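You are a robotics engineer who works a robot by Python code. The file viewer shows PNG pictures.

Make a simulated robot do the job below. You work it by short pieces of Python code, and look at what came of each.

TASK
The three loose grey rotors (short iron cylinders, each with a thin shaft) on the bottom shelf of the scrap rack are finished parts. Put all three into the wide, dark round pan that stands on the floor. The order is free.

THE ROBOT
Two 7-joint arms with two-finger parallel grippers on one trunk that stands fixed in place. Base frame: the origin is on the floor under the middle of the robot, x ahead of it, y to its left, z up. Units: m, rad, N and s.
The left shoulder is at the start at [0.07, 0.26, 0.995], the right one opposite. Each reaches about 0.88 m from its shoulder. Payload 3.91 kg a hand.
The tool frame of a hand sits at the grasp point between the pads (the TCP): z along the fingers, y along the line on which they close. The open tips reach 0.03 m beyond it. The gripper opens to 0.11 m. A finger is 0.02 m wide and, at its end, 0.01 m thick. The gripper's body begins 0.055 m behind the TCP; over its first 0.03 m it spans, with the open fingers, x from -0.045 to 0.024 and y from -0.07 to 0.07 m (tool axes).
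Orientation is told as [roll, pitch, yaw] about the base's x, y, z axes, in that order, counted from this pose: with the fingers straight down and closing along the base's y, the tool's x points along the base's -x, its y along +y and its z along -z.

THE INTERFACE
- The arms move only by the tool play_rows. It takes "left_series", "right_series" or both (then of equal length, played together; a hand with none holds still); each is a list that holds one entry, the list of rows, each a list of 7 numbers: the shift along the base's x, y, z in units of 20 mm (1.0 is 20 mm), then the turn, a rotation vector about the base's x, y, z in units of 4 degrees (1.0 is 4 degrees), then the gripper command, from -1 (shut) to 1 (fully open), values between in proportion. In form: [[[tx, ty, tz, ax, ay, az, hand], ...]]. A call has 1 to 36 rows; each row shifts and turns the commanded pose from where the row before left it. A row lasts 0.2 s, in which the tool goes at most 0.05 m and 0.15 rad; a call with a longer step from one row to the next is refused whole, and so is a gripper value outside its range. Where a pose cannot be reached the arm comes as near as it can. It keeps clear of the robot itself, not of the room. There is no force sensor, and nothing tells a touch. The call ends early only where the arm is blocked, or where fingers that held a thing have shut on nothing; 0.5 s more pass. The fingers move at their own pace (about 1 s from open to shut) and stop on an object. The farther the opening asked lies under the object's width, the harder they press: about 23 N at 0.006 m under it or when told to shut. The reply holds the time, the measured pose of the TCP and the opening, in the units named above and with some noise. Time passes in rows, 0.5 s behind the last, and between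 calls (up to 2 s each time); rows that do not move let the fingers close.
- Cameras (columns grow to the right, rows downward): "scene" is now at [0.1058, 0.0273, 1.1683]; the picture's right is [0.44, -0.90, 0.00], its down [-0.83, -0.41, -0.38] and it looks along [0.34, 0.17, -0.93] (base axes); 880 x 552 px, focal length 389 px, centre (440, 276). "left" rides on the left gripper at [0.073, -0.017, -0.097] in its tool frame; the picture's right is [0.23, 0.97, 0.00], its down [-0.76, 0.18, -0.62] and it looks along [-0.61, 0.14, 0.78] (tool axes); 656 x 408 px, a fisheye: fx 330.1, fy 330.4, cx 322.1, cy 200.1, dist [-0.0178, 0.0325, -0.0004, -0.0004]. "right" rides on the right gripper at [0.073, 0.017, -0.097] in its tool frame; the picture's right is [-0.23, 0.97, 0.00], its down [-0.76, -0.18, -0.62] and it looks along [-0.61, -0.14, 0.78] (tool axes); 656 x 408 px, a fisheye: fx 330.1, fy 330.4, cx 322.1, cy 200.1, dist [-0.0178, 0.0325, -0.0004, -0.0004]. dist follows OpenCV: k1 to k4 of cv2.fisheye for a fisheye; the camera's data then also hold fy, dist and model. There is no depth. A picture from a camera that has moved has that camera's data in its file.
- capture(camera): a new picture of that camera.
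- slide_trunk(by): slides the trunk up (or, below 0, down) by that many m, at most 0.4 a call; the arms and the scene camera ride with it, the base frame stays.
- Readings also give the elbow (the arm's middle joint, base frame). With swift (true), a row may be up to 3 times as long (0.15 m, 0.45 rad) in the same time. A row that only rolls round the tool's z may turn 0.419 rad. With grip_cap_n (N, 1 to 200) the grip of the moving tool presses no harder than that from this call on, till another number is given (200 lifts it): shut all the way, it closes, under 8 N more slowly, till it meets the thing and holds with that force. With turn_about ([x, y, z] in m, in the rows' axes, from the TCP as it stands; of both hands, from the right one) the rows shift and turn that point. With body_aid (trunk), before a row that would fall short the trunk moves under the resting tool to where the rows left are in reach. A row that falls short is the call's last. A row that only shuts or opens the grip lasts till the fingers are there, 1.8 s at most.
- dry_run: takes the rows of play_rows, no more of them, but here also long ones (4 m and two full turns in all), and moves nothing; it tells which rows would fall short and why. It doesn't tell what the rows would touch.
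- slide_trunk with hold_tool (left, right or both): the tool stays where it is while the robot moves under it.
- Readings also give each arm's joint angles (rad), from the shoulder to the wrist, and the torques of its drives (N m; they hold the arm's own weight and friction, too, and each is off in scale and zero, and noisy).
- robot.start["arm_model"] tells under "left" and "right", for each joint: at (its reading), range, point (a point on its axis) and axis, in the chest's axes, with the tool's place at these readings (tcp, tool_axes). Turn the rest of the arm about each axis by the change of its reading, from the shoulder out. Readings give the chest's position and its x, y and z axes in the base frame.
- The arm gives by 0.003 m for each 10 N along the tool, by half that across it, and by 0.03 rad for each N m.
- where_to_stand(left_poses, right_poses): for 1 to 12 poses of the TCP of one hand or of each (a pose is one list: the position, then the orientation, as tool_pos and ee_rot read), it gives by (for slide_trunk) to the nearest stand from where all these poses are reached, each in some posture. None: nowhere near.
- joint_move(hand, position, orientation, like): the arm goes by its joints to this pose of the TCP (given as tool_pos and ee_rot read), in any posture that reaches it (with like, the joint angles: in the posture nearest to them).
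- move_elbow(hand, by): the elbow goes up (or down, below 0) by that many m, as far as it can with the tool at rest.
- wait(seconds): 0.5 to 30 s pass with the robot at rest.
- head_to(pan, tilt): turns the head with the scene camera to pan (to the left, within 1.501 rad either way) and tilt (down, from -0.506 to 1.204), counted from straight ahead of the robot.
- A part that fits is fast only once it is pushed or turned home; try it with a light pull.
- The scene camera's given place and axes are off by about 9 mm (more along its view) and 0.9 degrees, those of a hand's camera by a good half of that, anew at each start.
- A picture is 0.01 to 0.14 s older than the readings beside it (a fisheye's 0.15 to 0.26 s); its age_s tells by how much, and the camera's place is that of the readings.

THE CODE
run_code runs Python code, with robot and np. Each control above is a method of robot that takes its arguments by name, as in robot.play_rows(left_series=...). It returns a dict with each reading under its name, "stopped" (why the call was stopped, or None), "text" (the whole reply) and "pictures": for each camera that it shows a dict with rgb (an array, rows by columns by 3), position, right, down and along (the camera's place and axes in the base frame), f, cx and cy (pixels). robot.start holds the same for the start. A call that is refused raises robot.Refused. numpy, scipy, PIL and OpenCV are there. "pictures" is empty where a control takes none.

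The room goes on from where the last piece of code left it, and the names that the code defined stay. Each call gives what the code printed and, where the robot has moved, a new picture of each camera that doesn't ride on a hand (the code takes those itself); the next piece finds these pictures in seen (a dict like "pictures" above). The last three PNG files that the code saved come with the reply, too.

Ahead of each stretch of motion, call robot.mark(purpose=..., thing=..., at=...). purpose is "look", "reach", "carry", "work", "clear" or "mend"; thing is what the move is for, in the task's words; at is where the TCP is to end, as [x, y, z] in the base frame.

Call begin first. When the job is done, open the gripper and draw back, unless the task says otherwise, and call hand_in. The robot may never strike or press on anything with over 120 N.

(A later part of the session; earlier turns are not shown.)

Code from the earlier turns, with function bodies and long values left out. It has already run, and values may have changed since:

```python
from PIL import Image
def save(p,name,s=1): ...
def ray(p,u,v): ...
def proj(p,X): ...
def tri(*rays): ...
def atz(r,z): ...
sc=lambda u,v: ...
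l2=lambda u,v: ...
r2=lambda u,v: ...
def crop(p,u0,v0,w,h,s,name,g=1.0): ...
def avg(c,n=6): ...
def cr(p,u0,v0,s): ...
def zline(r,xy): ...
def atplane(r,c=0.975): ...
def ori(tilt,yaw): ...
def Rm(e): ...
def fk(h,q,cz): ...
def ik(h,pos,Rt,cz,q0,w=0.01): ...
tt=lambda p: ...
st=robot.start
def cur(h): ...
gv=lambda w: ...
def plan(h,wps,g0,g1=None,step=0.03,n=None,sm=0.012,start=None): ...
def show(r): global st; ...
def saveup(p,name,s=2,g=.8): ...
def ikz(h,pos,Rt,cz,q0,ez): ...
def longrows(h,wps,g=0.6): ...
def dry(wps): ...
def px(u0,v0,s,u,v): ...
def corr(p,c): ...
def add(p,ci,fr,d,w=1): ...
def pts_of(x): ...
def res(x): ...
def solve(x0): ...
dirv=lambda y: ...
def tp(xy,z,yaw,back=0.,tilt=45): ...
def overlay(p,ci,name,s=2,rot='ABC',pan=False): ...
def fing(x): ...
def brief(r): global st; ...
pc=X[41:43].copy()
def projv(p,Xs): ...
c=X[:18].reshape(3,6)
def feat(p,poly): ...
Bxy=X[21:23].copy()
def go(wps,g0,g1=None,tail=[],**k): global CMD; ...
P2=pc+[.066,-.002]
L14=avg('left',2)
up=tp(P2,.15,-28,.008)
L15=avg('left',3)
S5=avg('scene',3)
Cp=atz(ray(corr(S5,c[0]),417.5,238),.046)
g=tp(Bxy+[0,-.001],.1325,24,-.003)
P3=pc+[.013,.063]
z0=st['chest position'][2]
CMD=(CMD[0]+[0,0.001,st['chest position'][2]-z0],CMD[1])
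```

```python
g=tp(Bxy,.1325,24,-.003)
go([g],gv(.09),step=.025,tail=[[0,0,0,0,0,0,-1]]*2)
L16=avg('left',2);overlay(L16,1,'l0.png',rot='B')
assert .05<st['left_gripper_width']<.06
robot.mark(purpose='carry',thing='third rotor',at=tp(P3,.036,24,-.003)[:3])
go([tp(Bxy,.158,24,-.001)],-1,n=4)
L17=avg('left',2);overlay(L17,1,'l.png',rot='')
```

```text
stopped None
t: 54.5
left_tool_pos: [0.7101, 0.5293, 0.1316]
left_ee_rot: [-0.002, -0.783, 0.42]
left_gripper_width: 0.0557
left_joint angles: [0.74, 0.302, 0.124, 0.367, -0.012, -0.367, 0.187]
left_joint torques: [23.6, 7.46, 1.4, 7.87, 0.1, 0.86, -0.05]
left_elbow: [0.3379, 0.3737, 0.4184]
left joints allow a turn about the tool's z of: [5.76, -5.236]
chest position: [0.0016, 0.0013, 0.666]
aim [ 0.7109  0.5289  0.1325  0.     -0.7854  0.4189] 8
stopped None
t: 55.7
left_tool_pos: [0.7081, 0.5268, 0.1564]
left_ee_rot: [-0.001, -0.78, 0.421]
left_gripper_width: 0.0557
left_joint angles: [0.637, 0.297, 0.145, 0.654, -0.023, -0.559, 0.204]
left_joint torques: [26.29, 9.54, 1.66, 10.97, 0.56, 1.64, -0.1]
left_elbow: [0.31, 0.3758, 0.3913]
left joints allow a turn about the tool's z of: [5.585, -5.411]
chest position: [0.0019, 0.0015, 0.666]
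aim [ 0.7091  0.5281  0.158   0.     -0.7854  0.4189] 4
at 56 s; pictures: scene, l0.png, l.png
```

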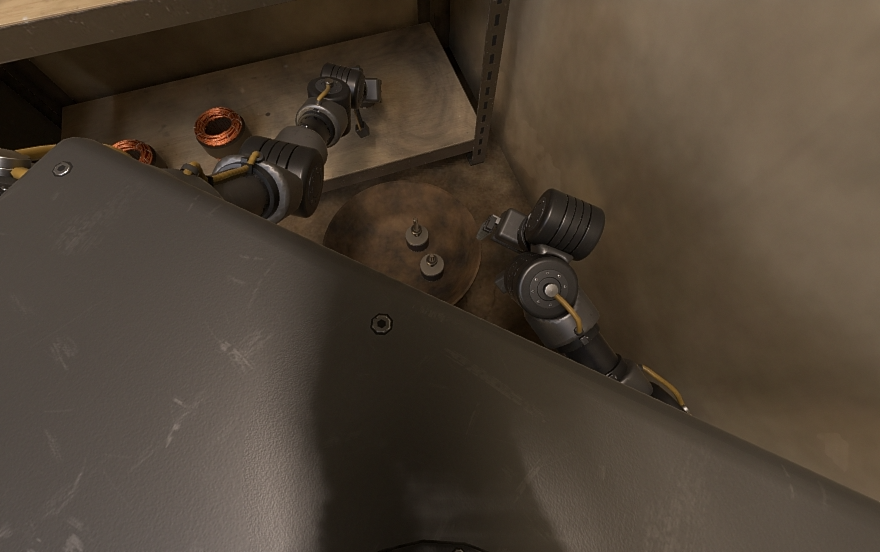

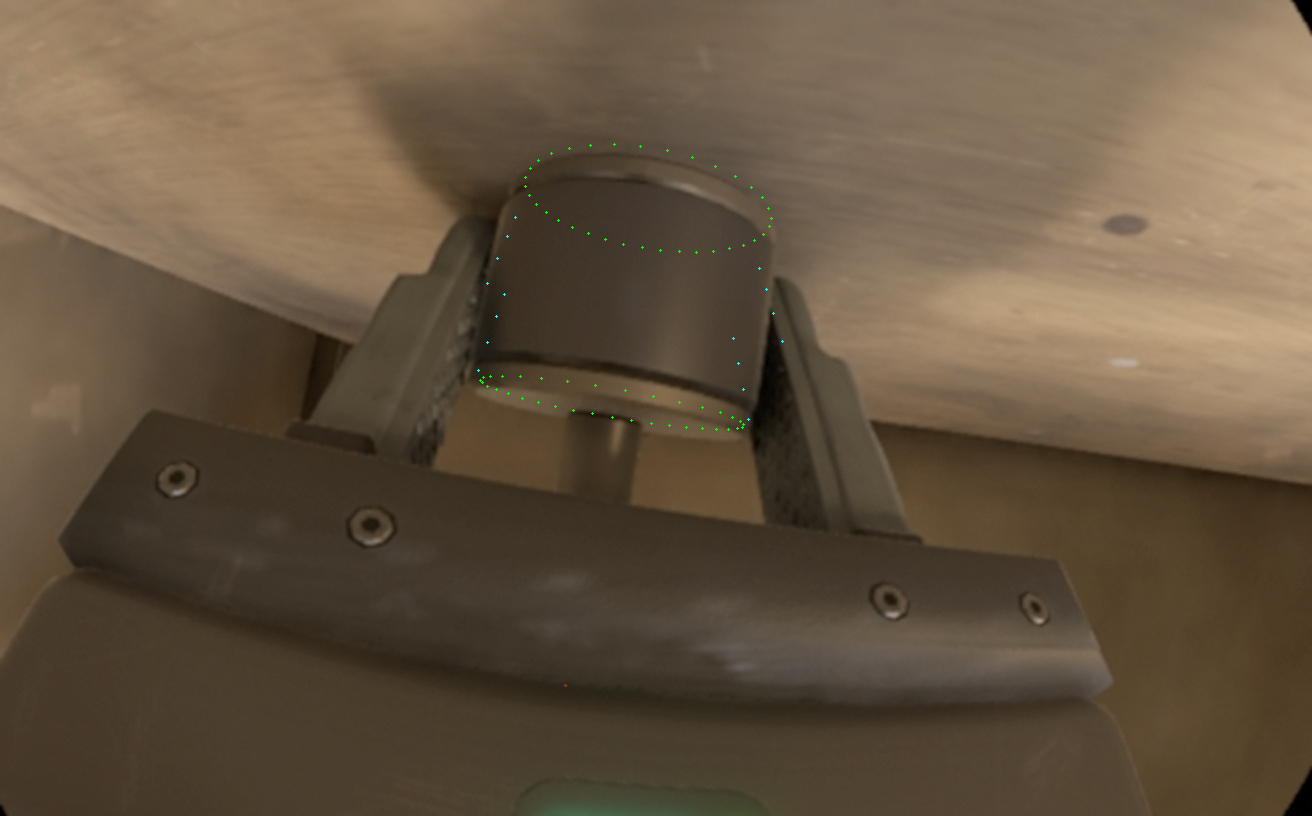

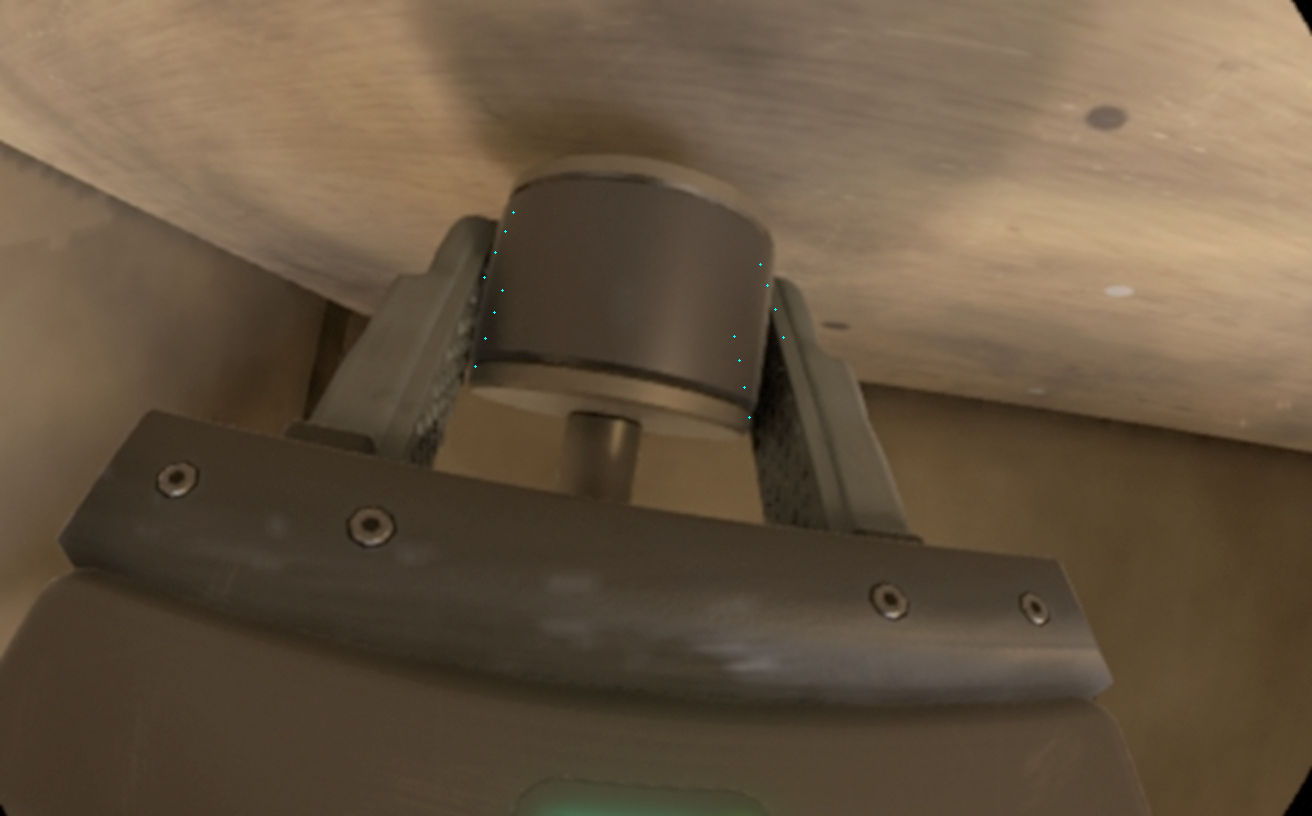

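```python
P3=pc+[.012,.060]
end=tp(P3,.036,24,-.003)
robot.mark(purpose='carry',thing='third rotor',at=end[:3])
go([tp(P3+[.014,.012],.158,24,-.003),tp(P3,.11,24,-.003),end],-1,step=.023)
L18=avg('left',2);overlay(L18,1,'l.png',rot='',pan=True)
```

```text
stopped None
t: 60.8
left_tool_pos: [0.4164, 0.3246, 0.0369]
left_ee_rot: [-0.001, -0.782, 0.42]
left_gripper_width: 0.0557
left_joint angles: [-0.183, 0.264, -0.464, 1.485, 0.59, -0.616, 0.473]
left_joint torques: [6.57, 3.33, 3.62, 10.16, 1.03, 1.39, -0.13]
left_elbow: [0.0282, 0.3445, 0.3005]
left joints allow a turn about the tool's z of: [5.76, 0.0]
chest position: [0.0017, 0.0014, 0.6662]
aim [ 0.4161  0.3257  0.036   0.     -0.7854  0.4189] 24
at 61 s; pictures: scene, l.png
```

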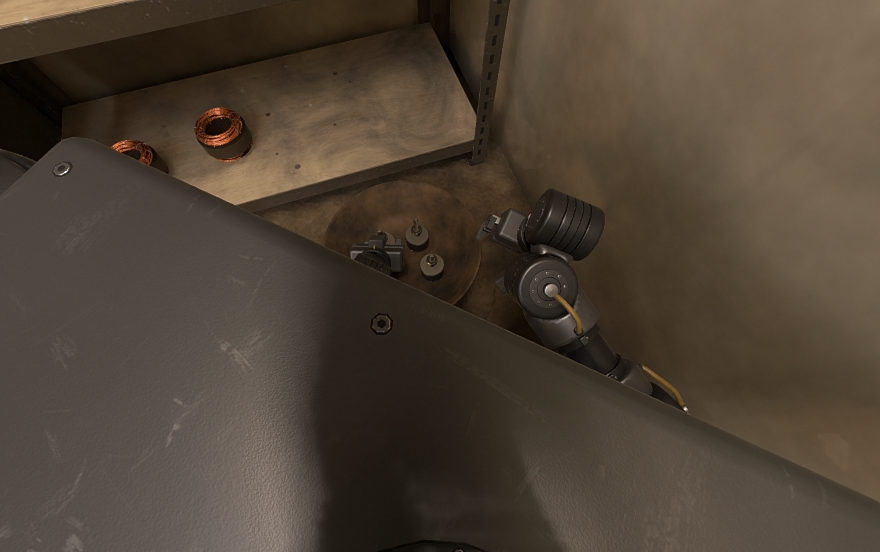

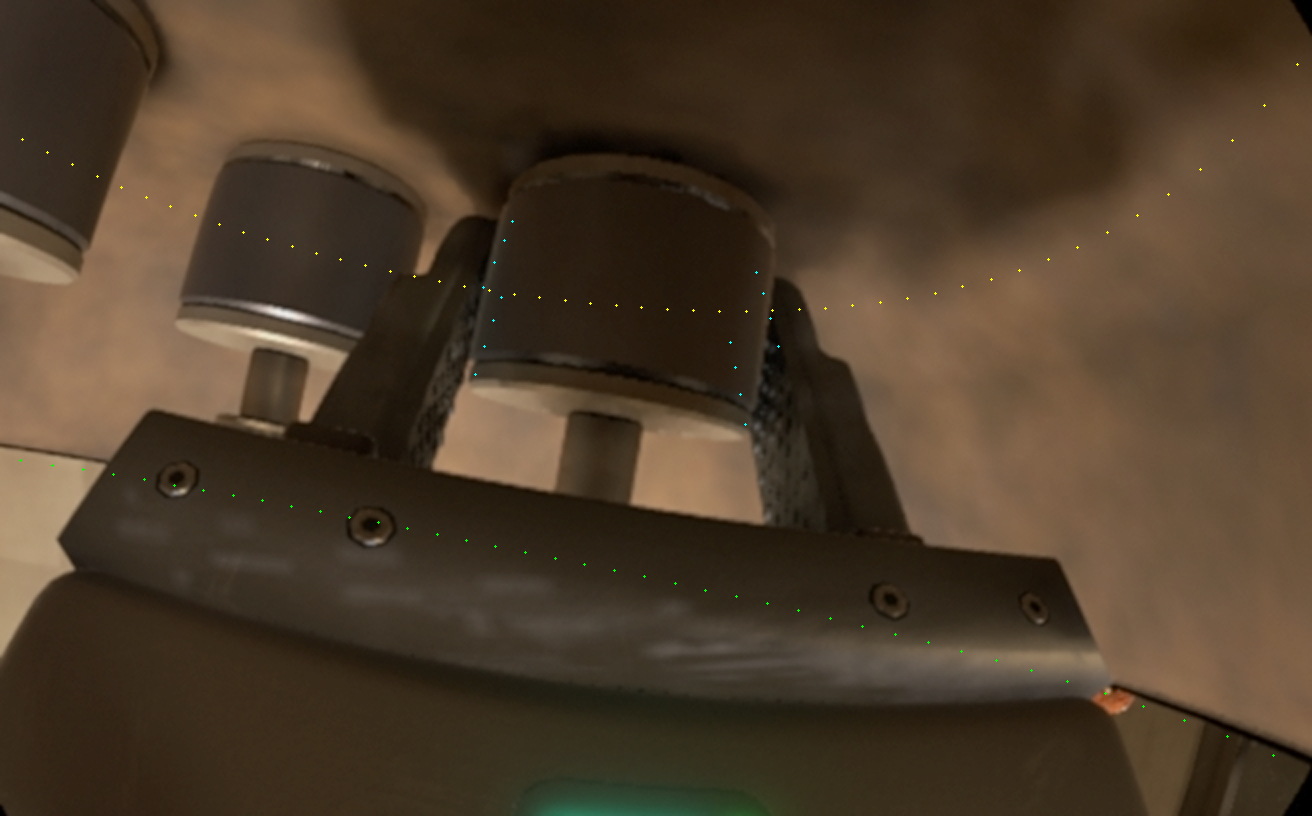

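```python
brief(robot.play_rows(left_series=[[[0,0,-.1,0,0,0,-1],[0,0,0,0,0,0,gv(.068)]]]))
CMD=(CMD[0]-[0,0,.002],CMD[1])
L19=avg('left',2);overlay(L19,1,'l0.png',rot='')
fin=[.42,.39,.22]+ori(45,20)
rows=plan('left',[tp(P3,.15,24,.004),fin],gv(.068),start=CMD,n=10)
zz=CMD[0][2]+np.cumsum([r_w[2] for r_w in rows])*.02
for r_w,z in zip(rows,zz): r_w[6]=gv(.068) if z<.16 else 1.0
t_=robot.dry_run(left_series=[rows])['text'];print(t_)
if t_.startswith('every'):
    robot.mark(purpose='clear',thing='third rotor',at=fin[:3])
    brief(robot.play_rows(left_series=[rows]))
    S6=avg('scene',3);overlay(S6,0,'s.png',s=4,rot='',pan=True)
    Image.open('s.png').crop((280*4,150*4,540*4,330*4)).save('s.png')
```

```text
stopped None
t: 61.6
left_tool_pos: [0.4168, 0.325, 0.0353]
left_ee_rot: [-0.003, -0.786, 0.421]
left_gripper_width: 0.0677
left_joint angles: [-0.18, 0.262, -0.464, 1.477, 0.588, -0.609, 0.476]
left_joint torques: [2.93, 3.14, 2.07, 6.33, 0.58, 0.39, -0.04]
left_elbow: [0.0324, 0.3423, 0.2971]
left joints allow a turn about the tool's z of: [5.76, 0.0]
chest position: [0.0013, 0.0011, 0.6663]
every row is in reach
stopped None
t: 64.0
left_tool_pos: [0.4188, 0.3903, 0.2193]
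left_ee_rot: [0.001, -0.786, 0.352]
left_gripper_width: 0.11
left_joint angles: [-0.274, 0.588, -0.325, 2.124, 0.454, -1.112, 0.52]
left_joint torques: [3.81, 9.33, 5.25, 7.25, 0.44, 0.55, -0.05]
left_elbow: [0.0099, 0.4608, 0.3485]
left joints allow a turn about the tool's z of: [4.014, -1.745]
chest position: [0.0014, 0.0012, 0.6661]
at 64 s; pictures: scene, l0.png, s.png
```

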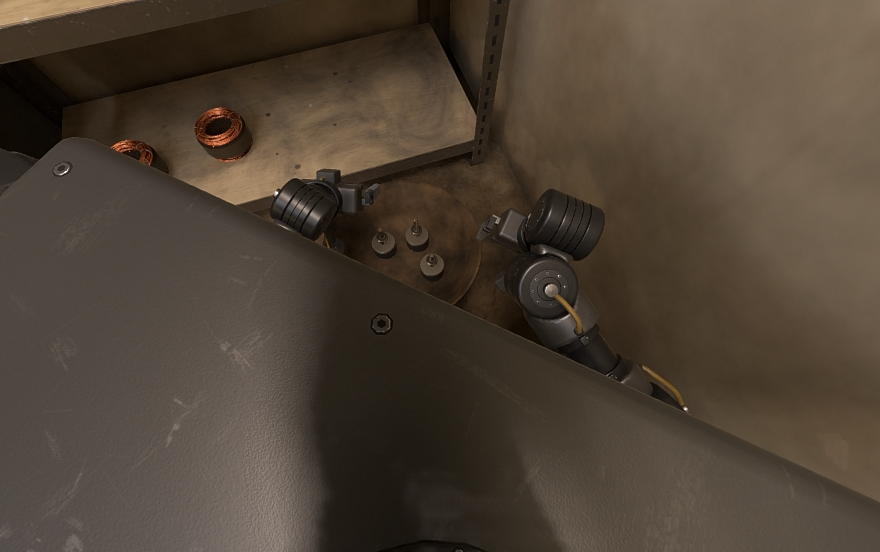

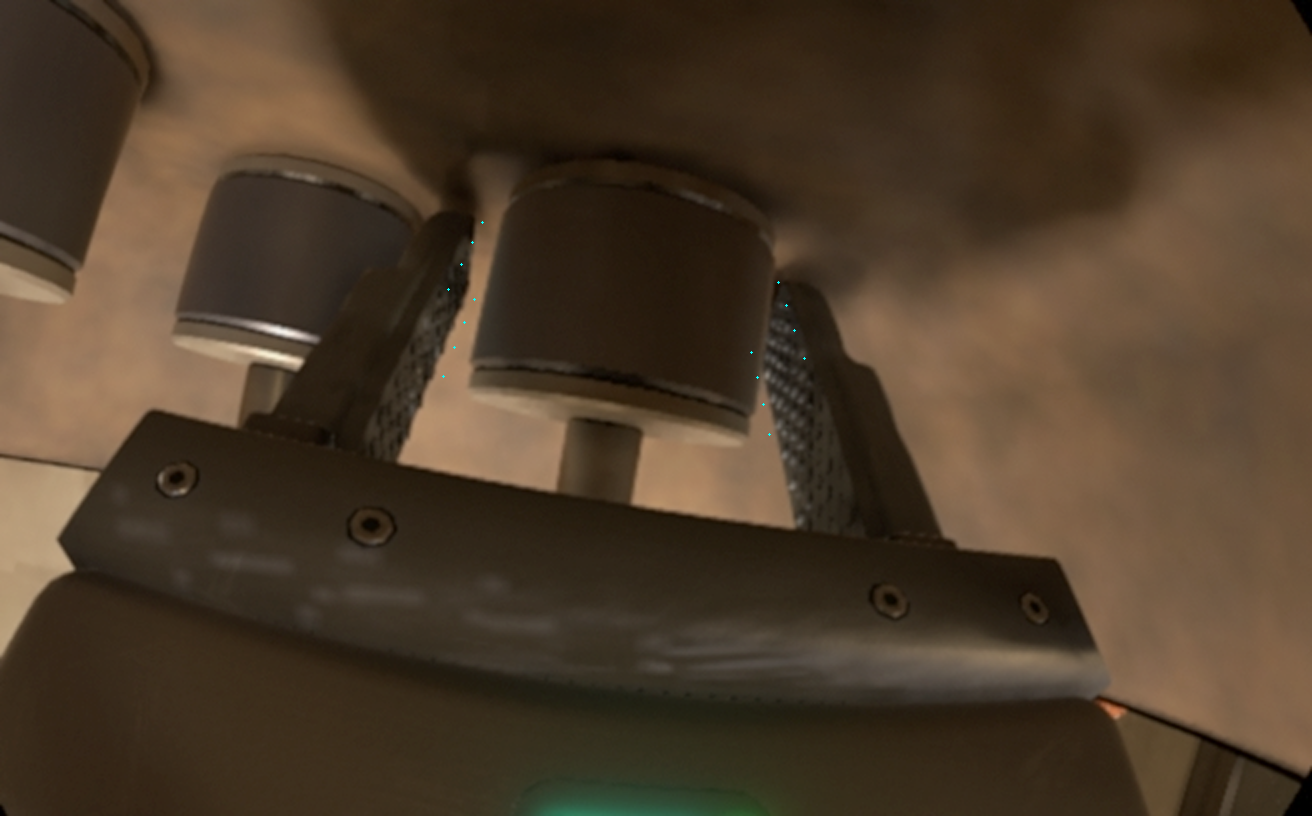

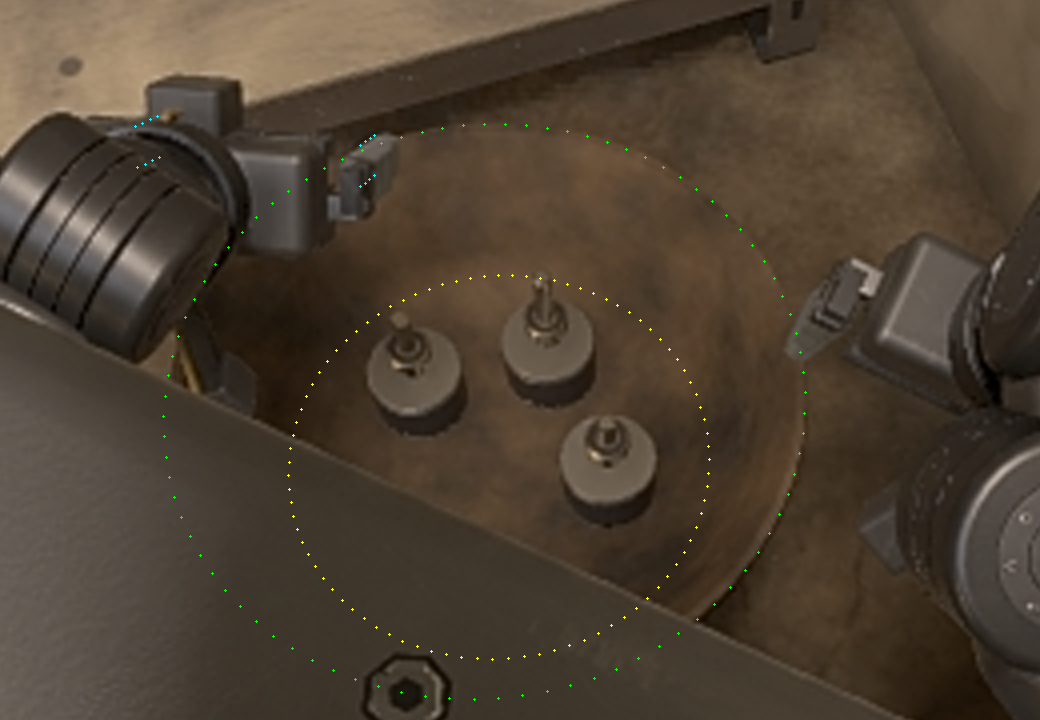

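Request:
hand_in()

```text
Handed in.
```

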